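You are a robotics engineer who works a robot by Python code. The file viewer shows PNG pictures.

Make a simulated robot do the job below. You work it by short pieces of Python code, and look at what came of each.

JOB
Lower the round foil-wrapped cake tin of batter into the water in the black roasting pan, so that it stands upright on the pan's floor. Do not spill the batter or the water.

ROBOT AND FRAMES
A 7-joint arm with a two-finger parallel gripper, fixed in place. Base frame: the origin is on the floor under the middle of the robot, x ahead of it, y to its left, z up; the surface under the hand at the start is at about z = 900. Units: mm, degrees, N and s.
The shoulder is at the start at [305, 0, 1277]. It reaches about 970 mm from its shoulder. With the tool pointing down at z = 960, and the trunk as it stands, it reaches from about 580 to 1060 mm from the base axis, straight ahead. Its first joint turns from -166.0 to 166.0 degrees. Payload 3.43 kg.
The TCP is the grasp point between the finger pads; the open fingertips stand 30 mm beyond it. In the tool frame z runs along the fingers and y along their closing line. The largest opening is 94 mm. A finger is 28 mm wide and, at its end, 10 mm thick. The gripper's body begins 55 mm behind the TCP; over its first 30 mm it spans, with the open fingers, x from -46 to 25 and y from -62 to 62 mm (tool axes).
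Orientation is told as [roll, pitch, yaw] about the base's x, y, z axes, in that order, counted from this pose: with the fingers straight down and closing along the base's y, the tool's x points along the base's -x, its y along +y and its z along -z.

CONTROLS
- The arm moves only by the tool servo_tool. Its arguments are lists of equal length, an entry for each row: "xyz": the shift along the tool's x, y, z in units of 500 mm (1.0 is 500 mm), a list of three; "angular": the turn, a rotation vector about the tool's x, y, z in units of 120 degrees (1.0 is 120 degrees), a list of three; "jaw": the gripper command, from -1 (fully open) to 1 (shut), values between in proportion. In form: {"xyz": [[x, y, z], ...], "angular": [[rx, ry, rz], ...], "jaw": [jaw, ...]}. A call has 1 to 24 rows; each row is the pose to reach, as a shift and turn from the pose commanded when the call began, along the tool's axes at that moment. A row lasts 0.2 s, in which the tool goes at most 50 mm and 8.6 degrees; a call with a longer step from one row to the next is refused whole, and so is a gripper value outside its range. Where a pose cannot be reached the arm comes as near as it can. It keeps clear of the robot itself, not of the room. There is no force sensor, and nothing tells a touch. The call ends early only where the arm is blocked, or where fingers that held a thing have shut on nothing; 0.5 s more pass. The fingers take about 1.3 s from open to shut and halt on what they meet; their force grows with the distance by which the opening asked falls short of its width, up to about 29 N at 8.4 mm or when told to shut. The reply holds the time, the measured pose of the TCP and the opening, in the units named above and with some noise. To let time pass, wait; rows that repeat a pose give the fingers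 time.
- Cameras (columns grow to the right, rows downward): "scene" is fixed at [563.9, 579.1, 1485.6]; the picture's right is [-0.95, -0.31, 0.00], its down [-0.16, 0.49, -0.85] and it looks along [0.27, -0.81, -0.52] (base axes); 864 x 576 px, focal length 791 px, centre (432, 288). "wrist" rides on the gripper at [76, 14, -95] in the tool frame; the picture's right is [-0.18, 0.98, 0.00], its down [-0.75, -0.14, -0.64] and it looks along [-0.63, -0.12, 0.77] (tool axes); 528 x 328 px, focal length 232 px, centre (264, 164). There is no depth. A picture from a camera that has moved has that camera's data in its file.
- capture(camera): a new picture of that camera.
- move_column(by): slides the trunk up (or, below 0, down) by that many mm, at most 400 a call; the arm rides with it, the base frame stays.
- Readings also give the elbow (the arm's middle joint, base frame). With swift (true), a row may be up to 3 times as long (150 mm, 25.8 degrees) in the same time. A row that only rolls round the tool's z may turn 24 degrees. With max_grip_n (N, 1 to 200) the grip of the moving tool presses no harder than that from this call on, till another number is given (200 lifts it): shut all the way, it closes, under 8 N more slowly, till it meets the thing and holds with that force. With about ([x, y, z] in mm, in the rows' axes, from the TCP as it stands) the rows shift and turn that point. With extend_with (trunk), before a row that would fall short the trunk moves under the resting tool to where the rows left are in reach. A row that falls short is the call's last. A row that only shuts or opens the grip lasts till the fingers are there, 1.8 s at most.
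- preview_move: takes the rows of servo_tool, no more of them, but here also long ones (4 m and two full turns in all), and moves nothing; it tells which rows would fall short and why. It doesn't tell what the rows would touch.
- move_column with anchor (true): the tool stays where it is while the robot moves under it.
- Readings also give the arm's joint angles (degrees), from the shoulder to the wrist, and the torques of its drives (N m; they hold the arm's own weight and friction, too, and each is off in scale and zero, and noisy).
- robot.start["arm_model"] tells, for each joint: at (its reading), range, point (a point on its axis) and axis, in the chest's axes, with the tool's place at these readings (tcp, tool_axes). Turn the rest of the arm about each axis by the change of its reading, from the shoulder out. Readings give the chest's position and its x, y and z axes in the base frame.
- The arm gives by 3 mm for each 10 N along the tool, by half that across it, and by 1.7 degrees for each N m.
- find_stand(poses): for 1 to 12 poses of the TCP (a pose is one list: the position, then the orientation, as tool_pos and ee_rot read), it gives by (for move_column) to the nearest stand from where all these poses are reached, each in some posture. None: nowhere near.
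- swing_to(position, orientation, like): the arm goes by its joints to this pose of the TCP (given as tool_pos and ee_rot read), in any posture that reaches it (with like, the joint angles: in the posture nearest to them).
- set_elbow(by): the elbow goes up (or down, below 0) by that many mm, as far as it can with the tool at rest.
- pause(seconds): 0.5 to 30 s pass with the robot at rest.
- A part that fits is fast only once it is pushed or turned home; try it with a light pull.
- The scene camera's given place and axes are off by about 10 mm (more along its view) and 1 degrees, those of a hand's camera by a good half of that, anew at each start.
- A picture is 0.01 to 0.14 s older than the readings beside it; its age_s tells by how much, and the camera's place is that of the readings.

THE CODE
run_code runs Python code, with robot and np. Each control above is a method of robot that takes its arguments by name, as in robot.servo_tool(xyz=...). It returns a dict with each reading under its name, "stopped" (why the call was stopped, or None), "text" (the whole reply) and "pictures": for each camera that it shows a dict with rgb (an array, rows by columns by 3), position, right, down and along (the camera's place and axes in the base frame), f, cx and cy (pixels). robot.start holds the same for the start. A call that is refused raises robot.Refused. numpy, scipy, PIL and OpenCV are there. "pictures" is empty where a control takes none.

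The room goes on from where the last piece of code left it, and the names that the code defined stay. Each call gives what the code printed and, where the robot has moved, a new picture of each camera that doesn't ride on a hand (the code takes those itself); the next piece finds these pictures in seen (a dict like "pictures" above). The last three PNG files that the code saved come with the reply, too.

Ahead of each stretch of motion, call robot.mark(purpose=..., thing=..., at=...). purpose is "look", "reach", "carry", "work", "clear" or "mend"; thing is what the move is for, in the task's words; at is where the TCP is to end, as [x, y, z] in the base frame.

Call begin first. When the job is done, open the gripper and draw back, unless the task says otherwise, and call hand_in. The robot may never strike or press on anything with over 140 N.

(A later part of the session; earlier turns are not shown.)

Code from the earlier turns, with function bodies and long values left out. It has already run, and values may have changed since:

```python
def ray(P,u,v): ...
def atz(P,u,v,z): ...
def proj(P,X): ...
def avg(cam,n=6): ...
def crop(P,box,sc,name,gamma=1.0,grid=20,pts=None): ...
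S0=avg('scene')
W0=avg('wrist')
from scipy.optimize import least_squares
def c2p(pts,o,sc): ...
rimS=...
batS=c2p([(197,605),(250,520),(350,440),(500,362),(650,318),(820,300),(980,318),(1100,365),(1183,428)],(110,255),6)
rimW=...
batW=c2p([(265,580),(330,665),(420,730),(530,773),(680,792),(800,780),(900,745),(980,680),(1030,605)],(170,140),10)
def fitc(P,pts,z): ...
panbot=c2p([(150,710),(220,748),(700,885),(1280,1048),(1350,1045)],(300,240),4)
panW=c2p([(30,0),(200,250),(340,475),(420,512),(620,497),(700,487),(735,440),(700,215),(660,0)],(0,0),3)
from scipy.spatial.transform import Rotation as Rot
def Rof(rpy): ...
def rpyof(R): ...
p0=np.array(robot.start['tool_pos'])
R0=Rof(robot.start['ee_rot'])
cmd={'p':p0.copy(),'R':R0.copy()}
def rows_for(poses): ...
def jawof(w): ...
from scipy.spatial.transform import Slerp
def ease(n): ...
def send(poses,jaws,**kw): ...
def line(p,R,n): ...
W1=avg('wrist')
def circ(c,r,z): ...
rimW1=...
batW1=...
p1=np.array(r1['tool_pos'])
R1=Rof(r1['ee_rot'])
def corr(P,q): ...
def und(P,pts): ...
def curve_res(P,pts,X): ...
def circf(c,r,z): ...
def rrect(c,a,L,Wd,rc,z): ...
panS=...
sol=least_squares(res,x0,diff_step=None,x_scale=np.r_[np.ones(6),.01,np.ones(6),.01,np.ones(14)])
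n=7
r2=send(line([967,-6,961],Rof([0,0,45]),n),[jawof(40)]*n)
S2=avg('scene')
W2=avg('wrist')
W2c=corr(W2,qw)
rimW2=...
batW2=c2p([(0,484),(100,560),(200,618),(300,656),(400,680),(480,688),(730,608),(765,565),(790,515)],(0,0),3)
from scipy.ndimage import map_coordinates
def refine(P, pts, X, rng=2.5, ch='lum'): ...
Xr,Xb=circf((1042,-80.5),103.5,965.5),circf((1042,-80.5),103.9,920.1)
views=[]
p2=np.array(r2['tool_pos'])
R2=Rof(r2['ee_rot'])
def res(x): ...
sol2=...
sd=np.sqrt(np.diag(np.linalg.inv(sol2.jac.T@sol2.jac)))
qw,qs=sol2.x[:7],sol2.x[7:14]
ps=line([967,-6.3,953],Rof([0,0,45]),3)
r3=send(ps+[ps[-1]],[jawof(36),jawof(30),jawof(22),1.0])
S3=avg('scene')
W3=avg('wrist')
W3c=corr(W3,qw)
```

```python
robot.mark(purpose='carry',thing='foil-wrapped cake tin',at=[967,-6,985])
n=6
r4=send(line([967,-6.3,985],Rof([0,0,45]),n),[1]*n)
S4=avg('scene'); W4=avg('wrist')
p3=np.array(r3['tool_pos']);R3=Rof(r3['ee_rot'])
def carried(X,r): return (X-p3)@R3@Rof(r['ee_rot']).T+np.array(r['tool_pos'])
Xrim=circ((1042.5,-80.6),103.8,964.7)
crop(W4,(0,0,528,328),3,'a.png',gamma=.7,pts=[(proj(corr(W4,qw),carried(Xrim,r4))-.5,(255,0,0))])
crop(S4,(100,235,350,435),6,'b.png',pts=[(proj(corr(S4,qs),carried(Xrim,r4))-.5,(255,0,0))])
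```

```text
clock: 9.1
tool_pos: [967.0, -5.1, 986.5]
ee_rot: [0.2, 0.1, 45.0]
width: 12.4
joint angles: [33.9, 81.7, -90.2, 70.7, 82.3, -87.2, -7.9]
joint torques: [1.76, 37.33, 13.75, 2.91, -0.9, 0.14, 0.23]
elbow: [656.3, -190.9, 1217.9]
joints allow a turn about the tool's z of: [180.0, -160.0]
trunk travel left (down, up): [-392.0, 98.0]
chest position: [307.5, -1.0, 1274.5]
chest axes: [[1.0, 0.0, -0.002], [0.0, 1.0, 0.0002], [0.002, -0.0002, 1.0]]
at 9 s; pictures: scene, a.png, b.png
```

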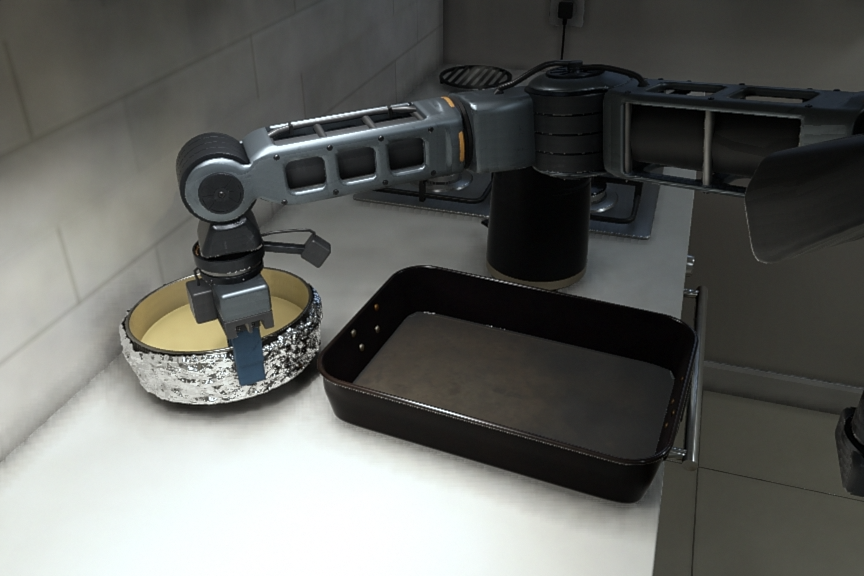

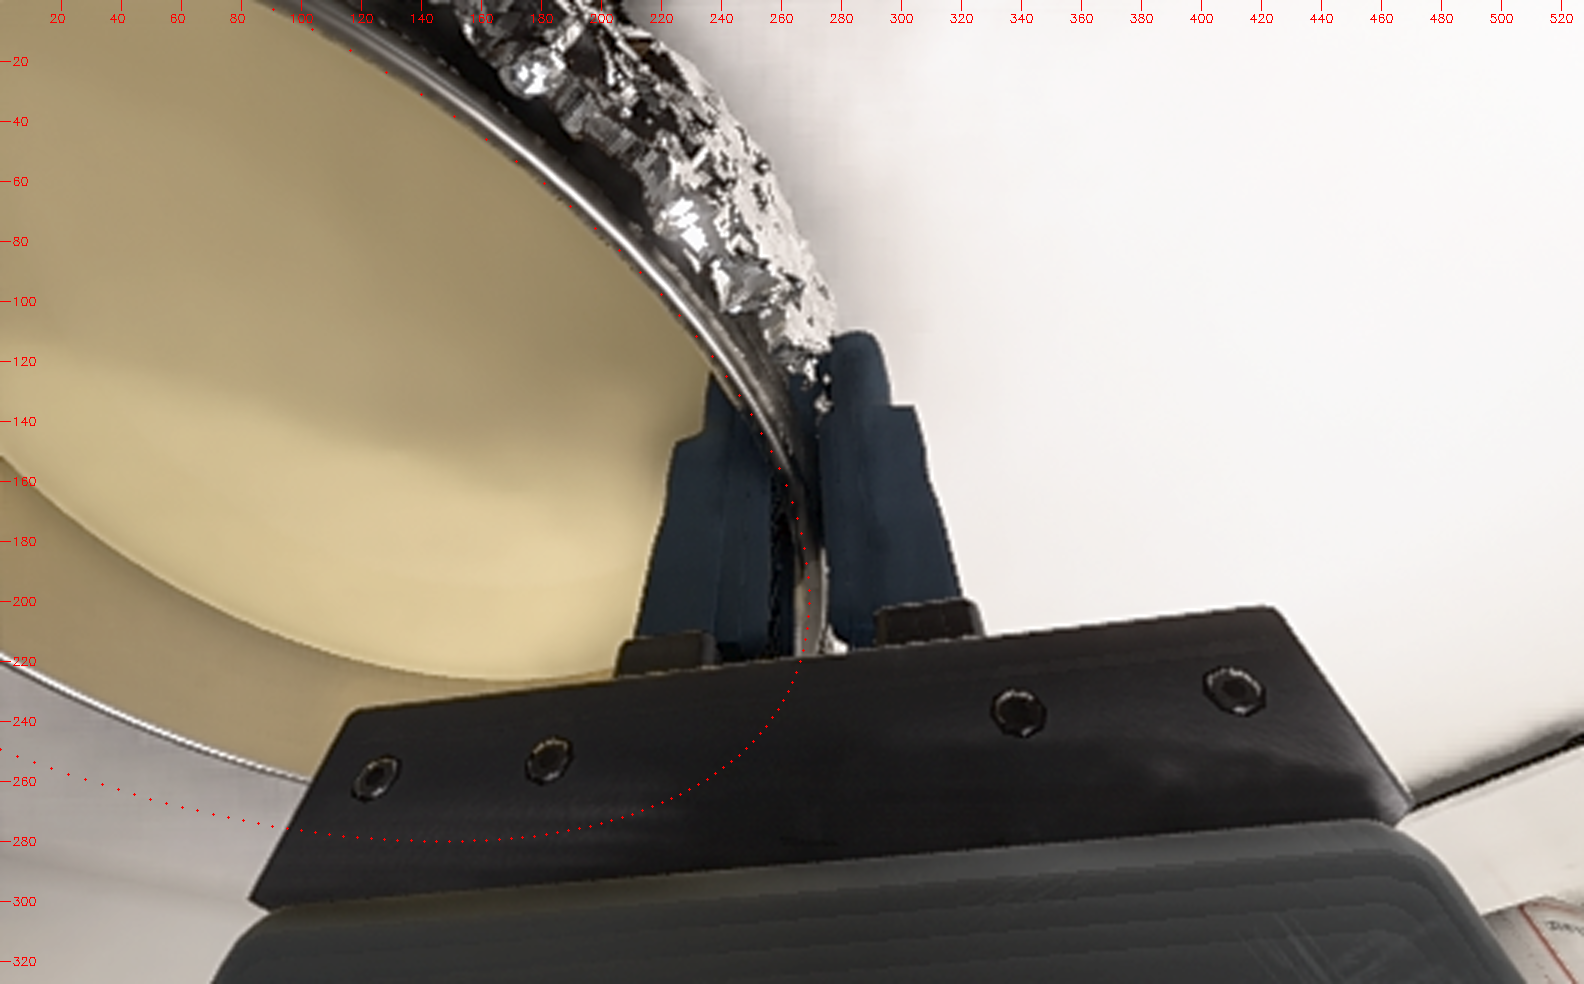

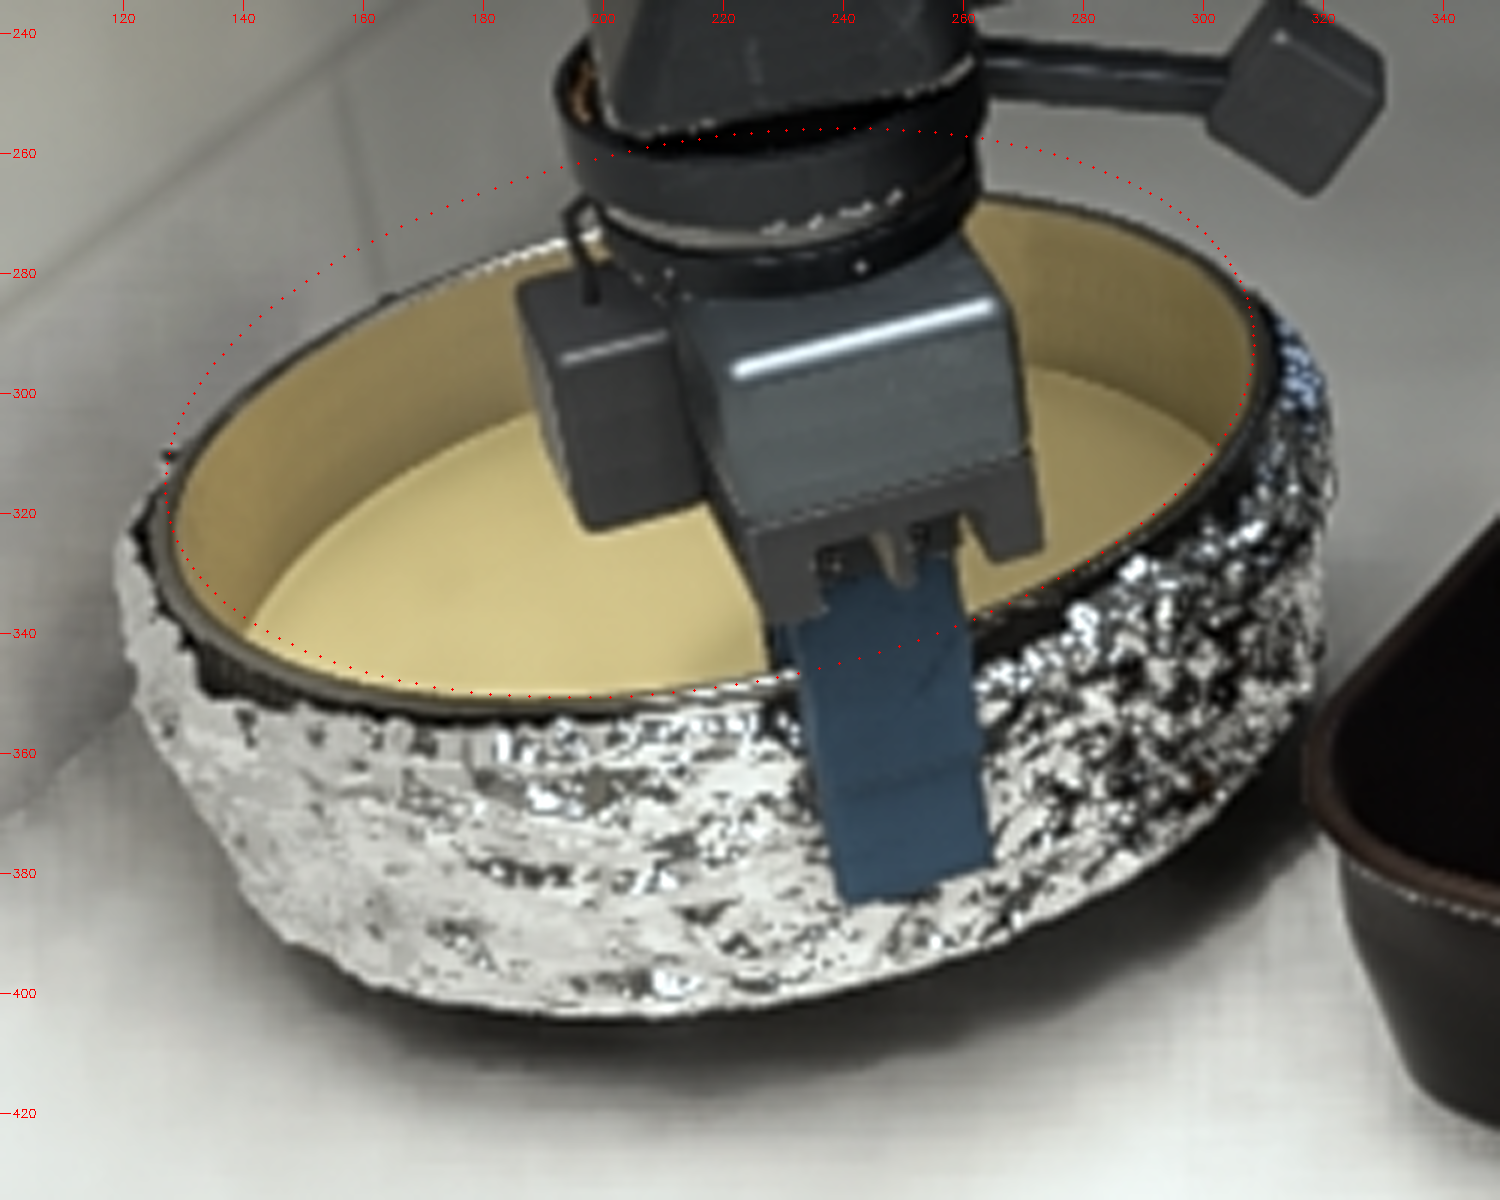

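```python
def tin_circle(x,r=103.8,dz=0):
    Rm=Rot.from_rotvec([x[3],x[4],0],degrees=True).as_matrix()
    return circf((0,0),r,dz)@Rm.T+x[:3]
def fit_tin(obs,x0):
    f=lambda x:np.concatenate([curve_res(P,pts,tin_circle(x))/sg for P,pts,sg in obs])
    s=least_squares(f,x0,loss='soft_l1'); print('tin',s.x.round(2),'rms',np.sqrt(np.mean(s.fun**2)).round(2)); return s.x
def report(x,r):
    R=Rof(r['ee_rot']); p=np.array(r['tool_pos']); nrm=Rot.from_rotvec([x[3],x[4],0],degrees=True).apply([0,0,1])
    B=tin_circle(x,108,-64.7)
    print('tilt',np.hypot(x[3],x[4]).round(2),'centre in tool',(R.T@(x[:3]-p)).round(1),'normal in tool',(R.T@nrm).round(3),'bottom z',B[:,2].min().round(1),B[:,2].max().round(1),'bottom centre',B[:-1].mean(0).round(1))
rs=c2p([(178,540),(200,465),(280,385),(400,310),(500,268),(1000,207),(1100,222),(1200,272),(1252,350),(1220,450),(1120,545),(1000,608),(740,678),(600,696),(450,693),(320,672),(240,635)],(100,235),6)
rw=c2p([(262,0),(400,85),(500,155),(600,240),(700,362),(795,600),(0,654),(100,704),(200,746),(300,775)],(0,0),3)
x4=fit_tin([(corr(S4,qs),rs,.5),(corr(W4,qw),rw,1)],[1042,-80,985,4,4]); report(x4,r4)
```

```text
tin [1044.01  -82.4   984.86    3.98    4.12] rms 0.82
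tilt 5.72 centre in tool [   0.2 -109.1    1.3] normal in tool [ 0.    -0.096 -0.995] bottom z 909.7 931.3 bottom centre [1039.4  -77.9  920.5]
at 9 s; pictures: none, as the robot has not moved
```

```python
Rl=Rot.from_rotvec([-3.4,-3.4,0],degrees=True).as_matrix()@Rof([0,0,45])
ct=np.array([0.2,-109.1,1.3]); nt=np.array([0,-.096,-.995])
off=Rl@(ct-64.7*nt); print(off)
goal=np.array([701-off[0],-125.5-off[1]-1,1055.]); print(goal)
ss=lambda t:(lambda u:u*u*(3-2*u))(np.clip(t,0,1))
sl=Slerp([0,1],Rot.from_matrix([cmd['R'],Rl])); a=cmd['p'].copy(); ps=[]
for i in range(1,25):
    h=ss((i-6)/18); v=ss(i/9)
    ps.append((np.r_[a[:2]+(goal[:2]-a[:2])*h,a[2]+(goal[2]-a[2])*v],sl(ss(i/8)).as_matrix()))
xyz,ang=rows_for(ps); pv=robot.preview_move(xyz=xyz,angular=ang,jaw=[1]*24); print(pv['text'])
if pv['text'].startswith('every'):
    robot.mark(purpose='carry',thing='foil-wrapped cake tin',at=goal.round().tolist())
    r5=send(ps,[1]*24)
    S5=avg('scene',3); W5=avg('wrist',3)
    p4=np.array(r4['tool_pos']);R4=Rof(r4['ee_rot'])
    X=(tin_circle(x4)[::4]-p4)@R4@Rof(r5['ee_rot']).T+np.array(r5['tool_pos'])
    pn=sol2.x[21:28]; XP=rrect(pn[:2],*pn[2:])
    def vis(P,X): return proj(P,X[(X-P['position'])@P['along']>10])-.5
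    crop(W5,(0,0,528,328),3,'a.png',gamma=.7,pts=[(vis(corr(W5,qw),X),(255,0,0)),(vis(corr(W5,qw),XP),(0,255,0))])
    crop(S5,(300,200,720,520),4,'b.png',gamma=.7,pts=[(vis(corr(S5,qs),X),(255,0,0)),(vis(corr(S5,qs),XP),(0,255,0))])
```

```text
[ 76.24865402 -76.53149673 -56.820952  ]
[ 624.75134598  -49.96850327 1055.        ]
every row is in reach
clock: 14.4
tool_pos: [623.2, -49.4, 1056.8]
ee_rot: [-4.6, -0.2, 45.0]
width: 12.5
joint angles: [71.5, 87.0, -90.7, 144.8, 83.4, -94.1, 28.0]
joint torques: [2.11, 23.04, 11.99, 2.14, -1.12, -0.34, 0.27]
elbow: [471.7, -367.8, 1250.6]
joints allow a turn about the tool's z of: [140.0, -200.0]
trunk travel left (down, up): [-392.0, 98.0]
chest position: [307.1, -1.6, 1271.7]
chest axes: [[1.0, 0.0, -0.0015], [0.0, 1.0, 0.0005], [0.0015, -0.0005, 1.0]]
at 14 s; pictures: scene, a.png, b.png
```

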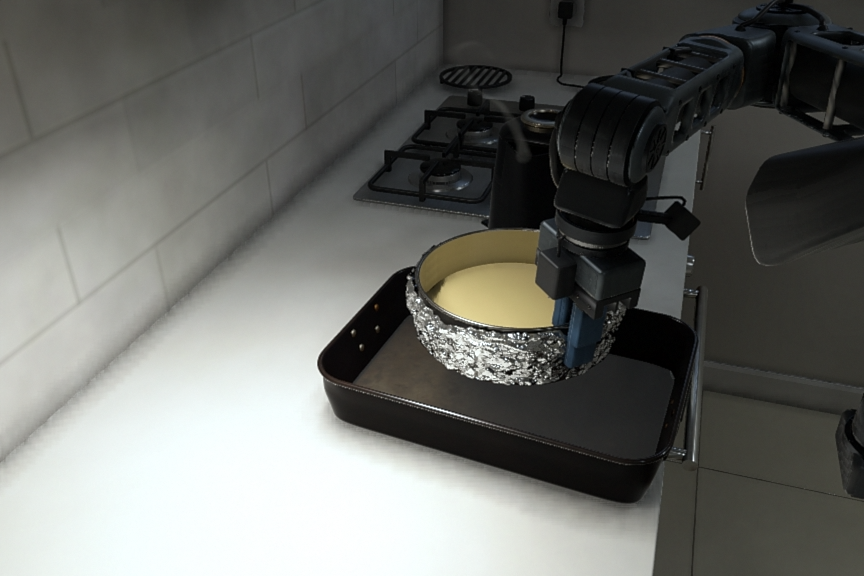

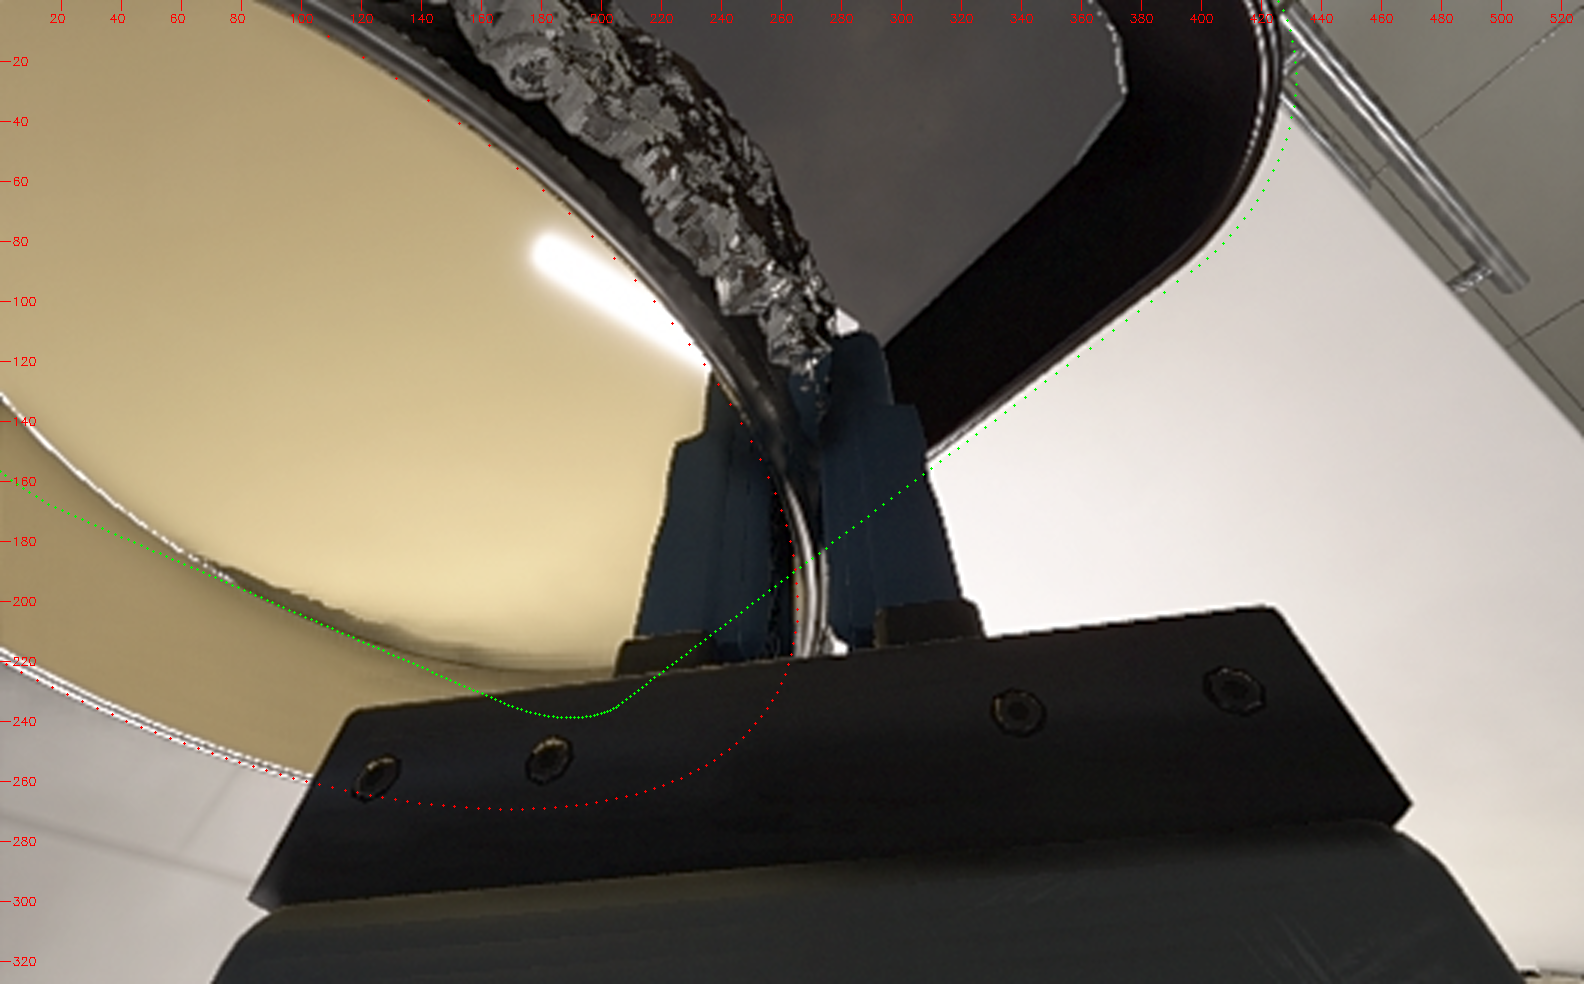

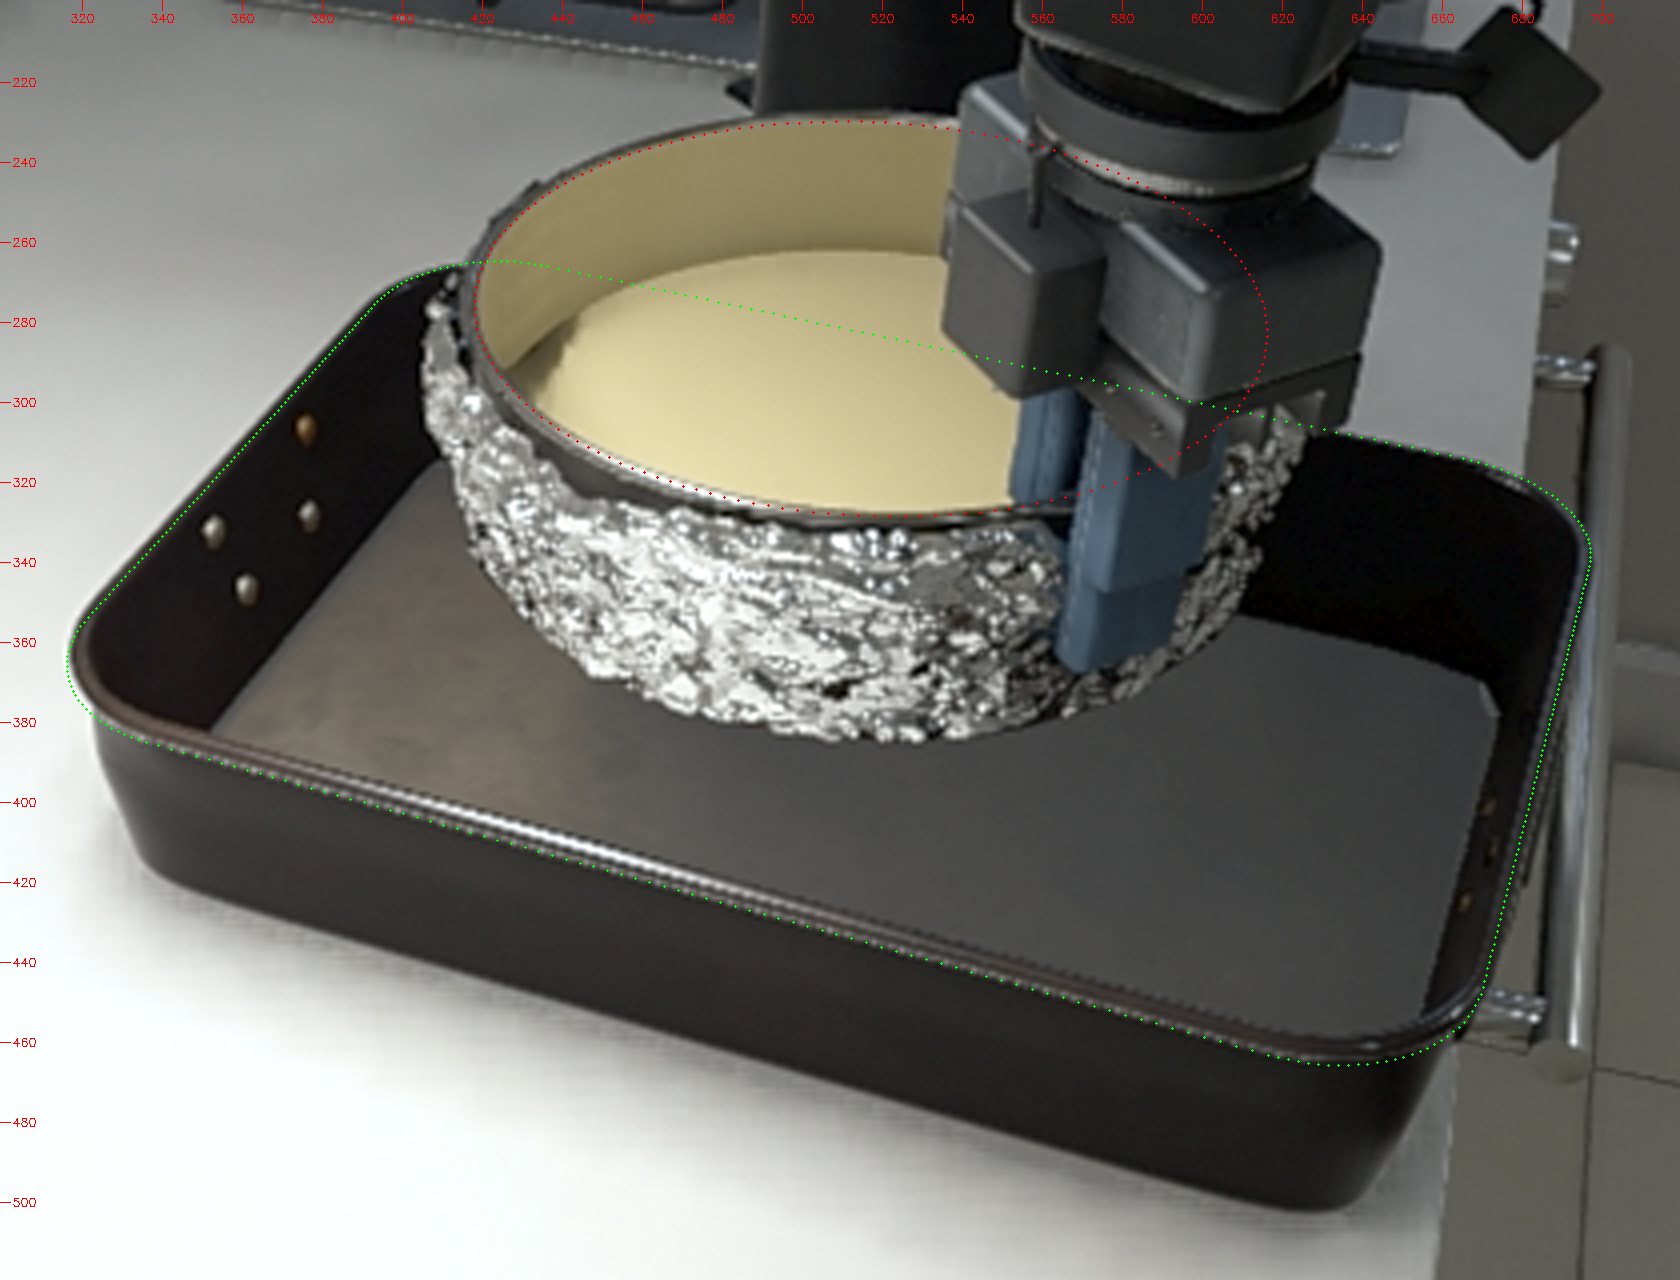

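```python
panW5=c2p([(928,461),(1000,408),(1100,333),(1180,270),(1230,215),(1268,145),(1282,70),(1275,10)],(0,0),3)
def rp(pn):
    X=rrect(pn[:2],*pn[2:]); w5=corr(W5,qw)
    return np.concatenate([curve_res(corr(S0,qs),panS,X),curve_res(corr(W0,qw),panW,X),curve_res(w5,panW5,X[(X-w5['position'])@w5['along']>10])/1.5])
sp=least_squares(rp,pn); print(sp.x.round(1),sp.fun.round(1))
rs=c2p([(478,300),(500,238),(570,180),(700,135),(850,121),(945,126),(510,385),(600,455),(700,493),(850,514),(1000,508)],(300,200),4)
rw=c2p([(255,0),(400,85),(500,155),(600,238),(700,358),(795,600),(0,646),(100,698),(200,741),(300,772)],(0,0),3)
x5=fit_tin([(corr(S5,qs),rs,.5),(corr(W5,qw),rw,1)],[701,-126,1063,1,1]); report(x5,r5)
Sc=corr(S0,qs); w5=corr(W5,qw)
def inpan(X): 
    a=np.radians(sp.x[2]); d=X[:2]-sp.x[:2]; return np.array([d@[np.cos(a),np.sin(a)],d@[-np.sin(a),np.cos(a)]]).round(1)
for z in (903,908,913,918): print(z,inpan(atz(Sc,600,353.5,z)),inpan(atz(Sc,500,329,z)),inpan(atz(corr(W0,qw),318/3,260/3,z)),inpan(atz(w5,1000/3,238/3,z)),inpan(atz(w5,900/3,332/3,z)))
print([inpan(atz(Sc,u,v,900)) for u,v in panbot])
```

```text
[ 701.8 -126.3   -5.2  190.9  135.1   44.5  967.6] [-0.5  0.3  1.2  1.   1.7  0.7  0.9  1.8 -0.6  0.5 -0.7  2.  -0.3 -0.  -1.4 -3.1 -0.4  0.2  0.1 -0.5 -0.7  0.8  0.2 -0.4 -0.   0.2 -0.1 -0.6 -0.5 -0.4  0.2]
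tin [ 699.72 -127.33 1064.1     0.52    1.06] rms 0.9
tilt 1.18 centre in tool [   1.  -109.5    1.5] normal in tool [-0.01  -0.1   -0.995] bottom z 997.2 1001.6 bottom centre [ 698.5 -126.7  999.4]
903 [ -80.  -117.9] [  52.7 -120.4] [  35.  -116.4] [-112.2  120.4] [-63.4 120.7]
908 [ -81.1 -111. ] [  50.4 -113.5] [  33.3 -112.7] [-113.   118.4] [-65.1 118.7]
913 [ -82.2 -104.1] [  48.2 -106.6] [  31.6 -109.1] [-113.7  116.3] [-66.9 116.6]
918 [-83.3 -97.2] [ 46.  -99.7] [  30.  -105.5] [-114.5  114.2] [-68.6 114.5]
[array([165.2, 112.2]), array([139.4, 118.6]), array([ -2.5, 116.6]), array([-154.7,  113.7]), array([-170.5,  105.9])]
at 14 s; pictures: none, as the robot has not moved
```

```python
a=cmd['p'].copy(); g=np.array([a[0]+1,a[1]+1.2,956.0])
n=18; t=np.arange(1,n+1)/n; s=1-(1-t)**3*(1+3*t)
ps=[(a+(g-a)*k,cmd['R']) for k in s]
xyz,ang=rows_for(ps); pv=robot.preview_move(xyz=xyz,angular=ang,jaw=[1]*n); print(pv['text'])
if pv['text'].startswith('every'):
    robot.mark(purpose='carry',thing='foil-wrapped cake tin',at=g.round().tolist())
    r6=send(ps,[1]*n)
    S6=avg('scene',3); W6=avg('wrist',3)
    p5=np.array(r5['tool_pos']);R5=Rof(r5['ee_rot'])
    X=(tin_circle(x5)[::4]-p5)@R5@Rof(r6['ee_rot']).T+np.array(r6['tool_pos'])
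    XP=rrect(sp.x[:2],*sp.x[2:])
    crop(W6,(0,0,528,328),3,'a.png',gamma=.7,pts=[(vis(corr(W6,qw),X),(255,0,0)),(vis(corr(W6,qw),XP),(0,255,0))])
    crop(S6,(300,240,720,520),4,'b.png',gamma=.7,pts=[(vis(corr(S6,qs),X),(255,0,0)),(vis(corr(S6,qs),XP),(0,255,0))])
```

```text
every row is in reach
clock: 18.1
tool_pos: [626.6, -48.8, 958.9]
ee_rot: [-5.3, -0.1, 45.1]
width: 12.3
joint angles: [71.7, 79.5, -107.1, 141.4, 65.2, -90.0, 26.8]
joint torques: [2.54, 20.84, 9.67, 6.02, -0.84, -0.28, 0.31]
elbow: [463.9, -362.2, 1193.4]
joints allow a turn about the tool's z of: [160.0, -210.0]
trunk travel left (down, up): [-392.0, 98.0]
chest position: [307.9, -1.2, 1275.7]
chest axes: [[1.0, 0.0, -0.0014], [0.0, 1.0, 0.0004], [0.0014, -0.0004, 1.0]]
at 18 s; pictures: scene, a.png, b.png
```

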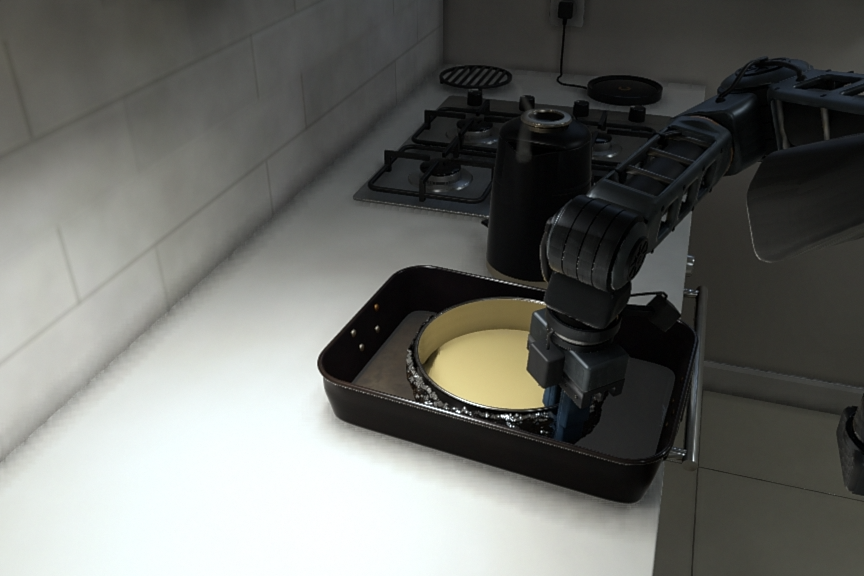

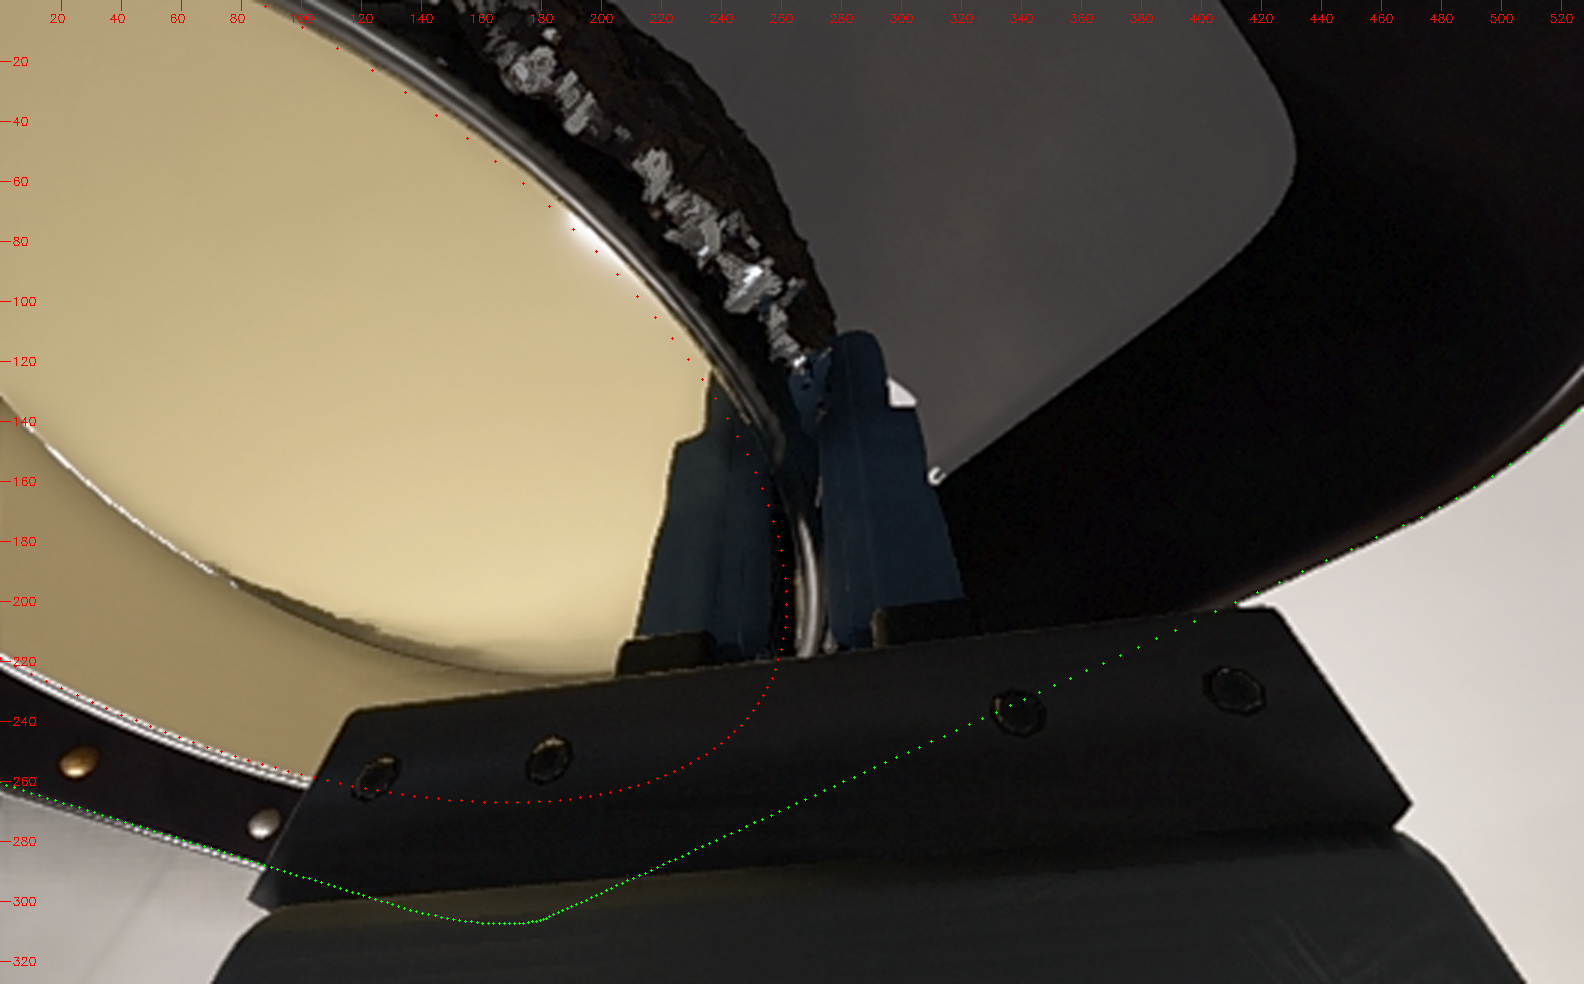

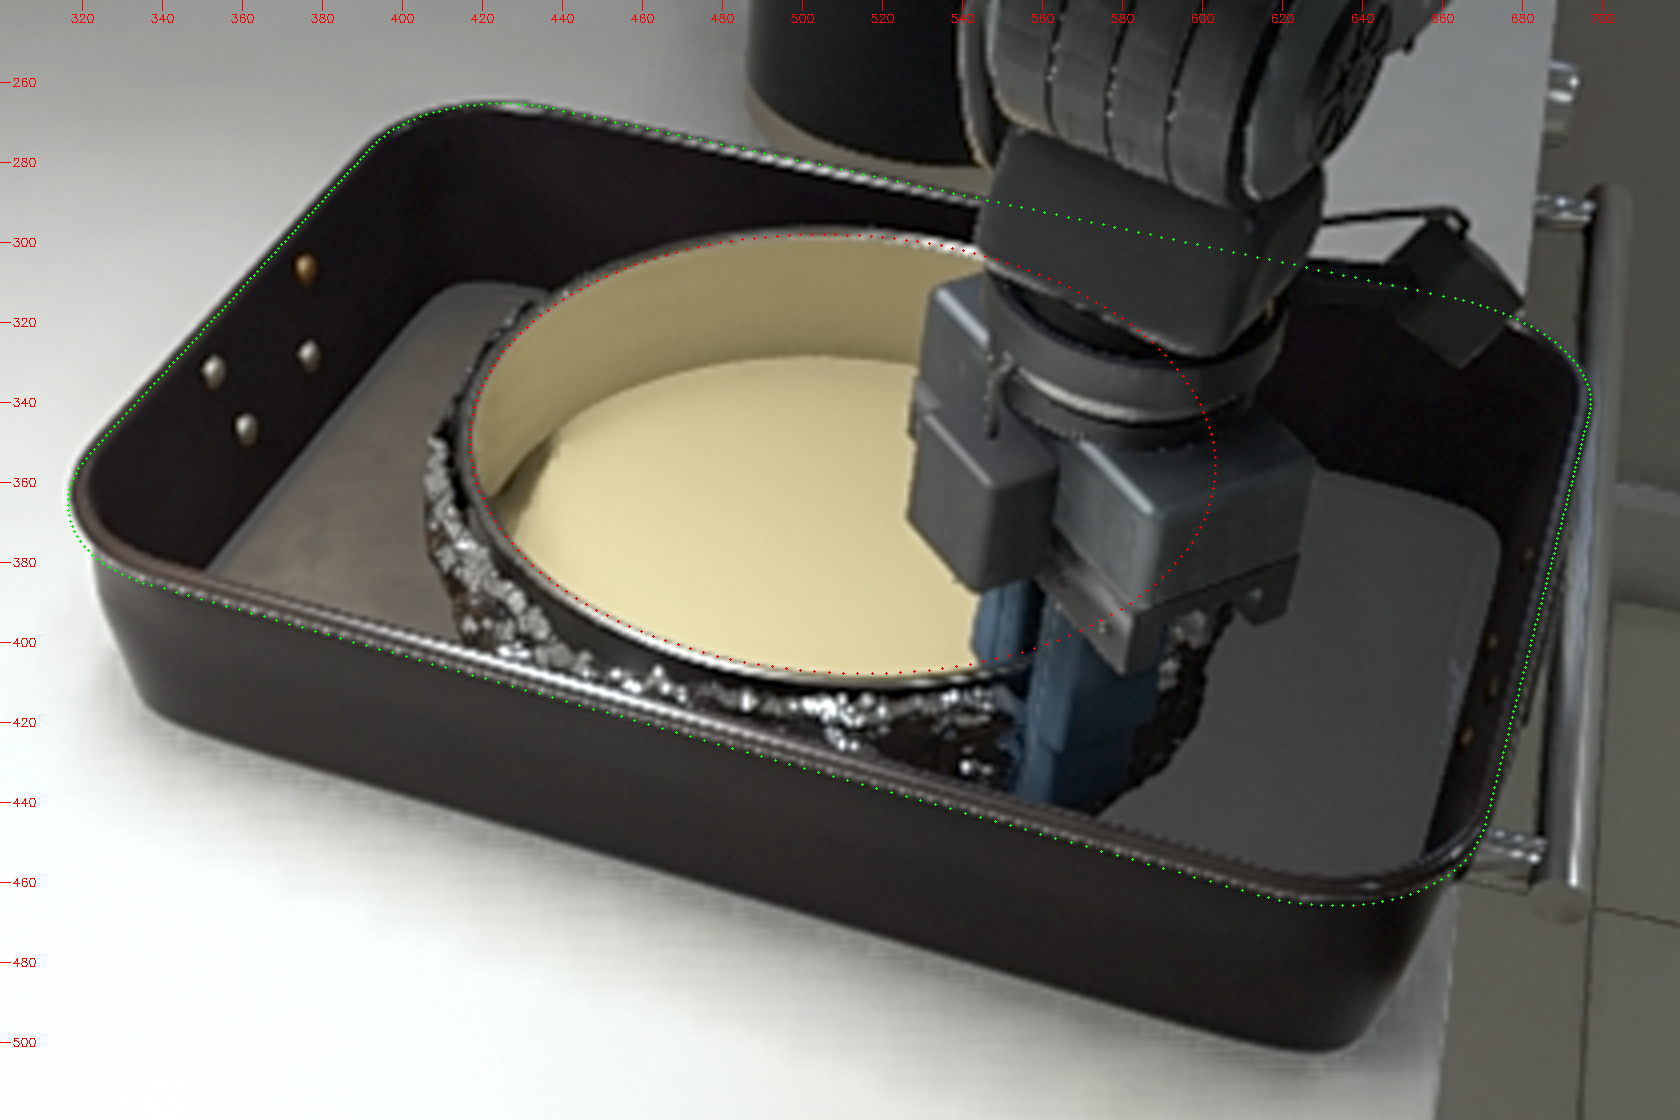

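```python
rs=c2p([(472,440),(492,365),(560,298),(680,252),(820,235),(965,252),(500,515),(590,605),(700,651),(850,673),(965,662)],(300,240),4)
rw=c2p([(262,0),(400,85),(500,155),(600,240),(700,358),(795,600),(0,652),(100,702),(200,744),(300,775)],(0,0),3)
rs=refine(corr(S6,qs),rs,X,1.5,'yel')
x6=fit_tin([(corr(S6,qs),rs,.5),(corr(W6,qw),rw,1)],[701,-126,967,1,1]); report(x6,r6); print(inpan(x6))
# load estimate from the joint torques
am=robot.start['arm_model']
def jac(q):
    Rm=np.eye(3); t=np.zeros(3); A=[];Pn=[]
    for i in range(7):
        ax=Rm@np.array(am['axis'][i]); pt=Rm@np.array(am['point'][i])+t
        A.append(ax);Pn.append(pt)
        Q=Rot.from_rotvec(ax*(q[i]-am['at'][i]),degrees=True).as_matrix()
        Rm=Q@Rm; t=Q@(t-pt)+pt
    tcp=Rm@np.array(am['tcp'])+t
    return np.array(A),np.array(Pn),tcp
for r in (r2,r3,r4,r5,r6):
    A,Pn,tcp=jac(r['joint angles']); com=tcp+np.array([76,-76,-40])
    print(np.array([-A[i]@np.cross((com-Pn[i])/1000,[0,0,-8.]) for i in range(7)]).round(2),r['joint torques'])
```

```text
tin [ 702.38 -125.26  967.87    0.18    0.36] rms 0.72
tilt 0.4 centre in tool [   0.7 -108.     1. ] normal in tool [-0.004 -0.099 -0.995] bottom z 902.4 903.9 bottom centre [ 702.  -125.1  903.2]
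[0.5 1. ]
[-0.    5.27  2.67  0.32 -0.84  0.12 -0.  ] [2.92, 32.12, 10.14, 3.1, -0.08, -0.02, 0.23]
[-0.    5.26  2.68  0.34 -0.86  0.13 -0.  ] [2.35, 33.64, 10.09, 2.65, -0.34, -0.1, 0.27]
[-0.    5.26  2.71  0.34 -0.85  0.12  0.  ] [1.76, 37.33, 13.75, 2.91, -0.9, 0.14, 0.23]
[-0.    1.95  2.66  0.14 -0.88 -0.46 -0.  ] [2.11, 23.04, 11.99, 2.14, -1.12, -0.34, 0.27]
[-0.    1.94  2.66  0.77 -0.91 -0.45 -0.  ] [2.54, 20.84, 9.67, 6.02, -0.84, -0.28, 0.31]
at 18 s; pictures: none, as the robot has not moved
```

```python
g=cmd['p']+[0,0,-2]
robot.mark(purpose='carry',thing='foil-wrapped cake tin',at=g.round().tolist())
r7=send(line(g,cmd['R'],2),[1,1])
robot.mark(purpose='clear',thing='foil-wrapped cake tin',at=g.round().tolist())
r8=send([(g,cmd['R'])],[jawof(36)])
S8=avg('scene',3); W8=avg('wrist',3)
X=tin_circle(x6)[::4]
crop(W8,(0,0,528,328),3,'a.png',gamma=.6,pts=[(vis(corr(W8,qw),X),(255,0,0)),(vis(corr(W8,qw),XP),(0,255,0))])
crop(S8,(300,240,720,520),4,'b.png',gamma=.7,pts=[(vis(corr(S8,qs),X),(255,0,0)),(vis(corr(S8,qs),XP),(0,255,0))])
```

```text
clock: 18.7
tool_pos: [626.4, -48.9, 958.9]
ee_rot: [-5.3, -0.1, 45.1]
width: 12.3
joint angles: [71.7, 79.5, -107.2, 141.4, 65.2, -90.0, 26.7]
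joint torques: [1.55, 19.83, 6.45, 4.26, -0.09, -0.67, 0.36]
elbow: [463.9, -362.2, 1193.4]
joints allow a turn about the tool's z of: [160.0, -210.0]
trunk travel left (down, up): [-392.0, 98.0]
chest position: [307.8, -1.1, 1275.9]
chest axes: [[1.0, 0.0, -0.0013], [0.0, 1.0, 0.0004], [0.0013, -0.0004, 1.0]]
clock: 20.3
tool_pos: [625.8, -48.7, 956.1]
ee_rot: [-4.5, 0.1, 45.1]
width: 36.3
joint angles: [71.7, 79.2, -107.6, 140.9, 65.5, -89.8, 26.3]
joint torques: [2.63, 19.55, 7.86, 6.38, -0.18, -0.1, 0.32]
elbow: [464.3, -361.0, 1190.4]
joints allow a turn about the tool's z of: [160.0, -220.0]
trunk travel left (down, up): [-392.0, 98.0]
chest position: [307.9, -1.1, 1275.7]
chest axes: [[1.0, 0.0, -0.0014], [0.0, 1.0, 0.0004], [0.0014, -0.0004, 1.0]]
at 20 s; pictures: scene, a.png, b.png
```

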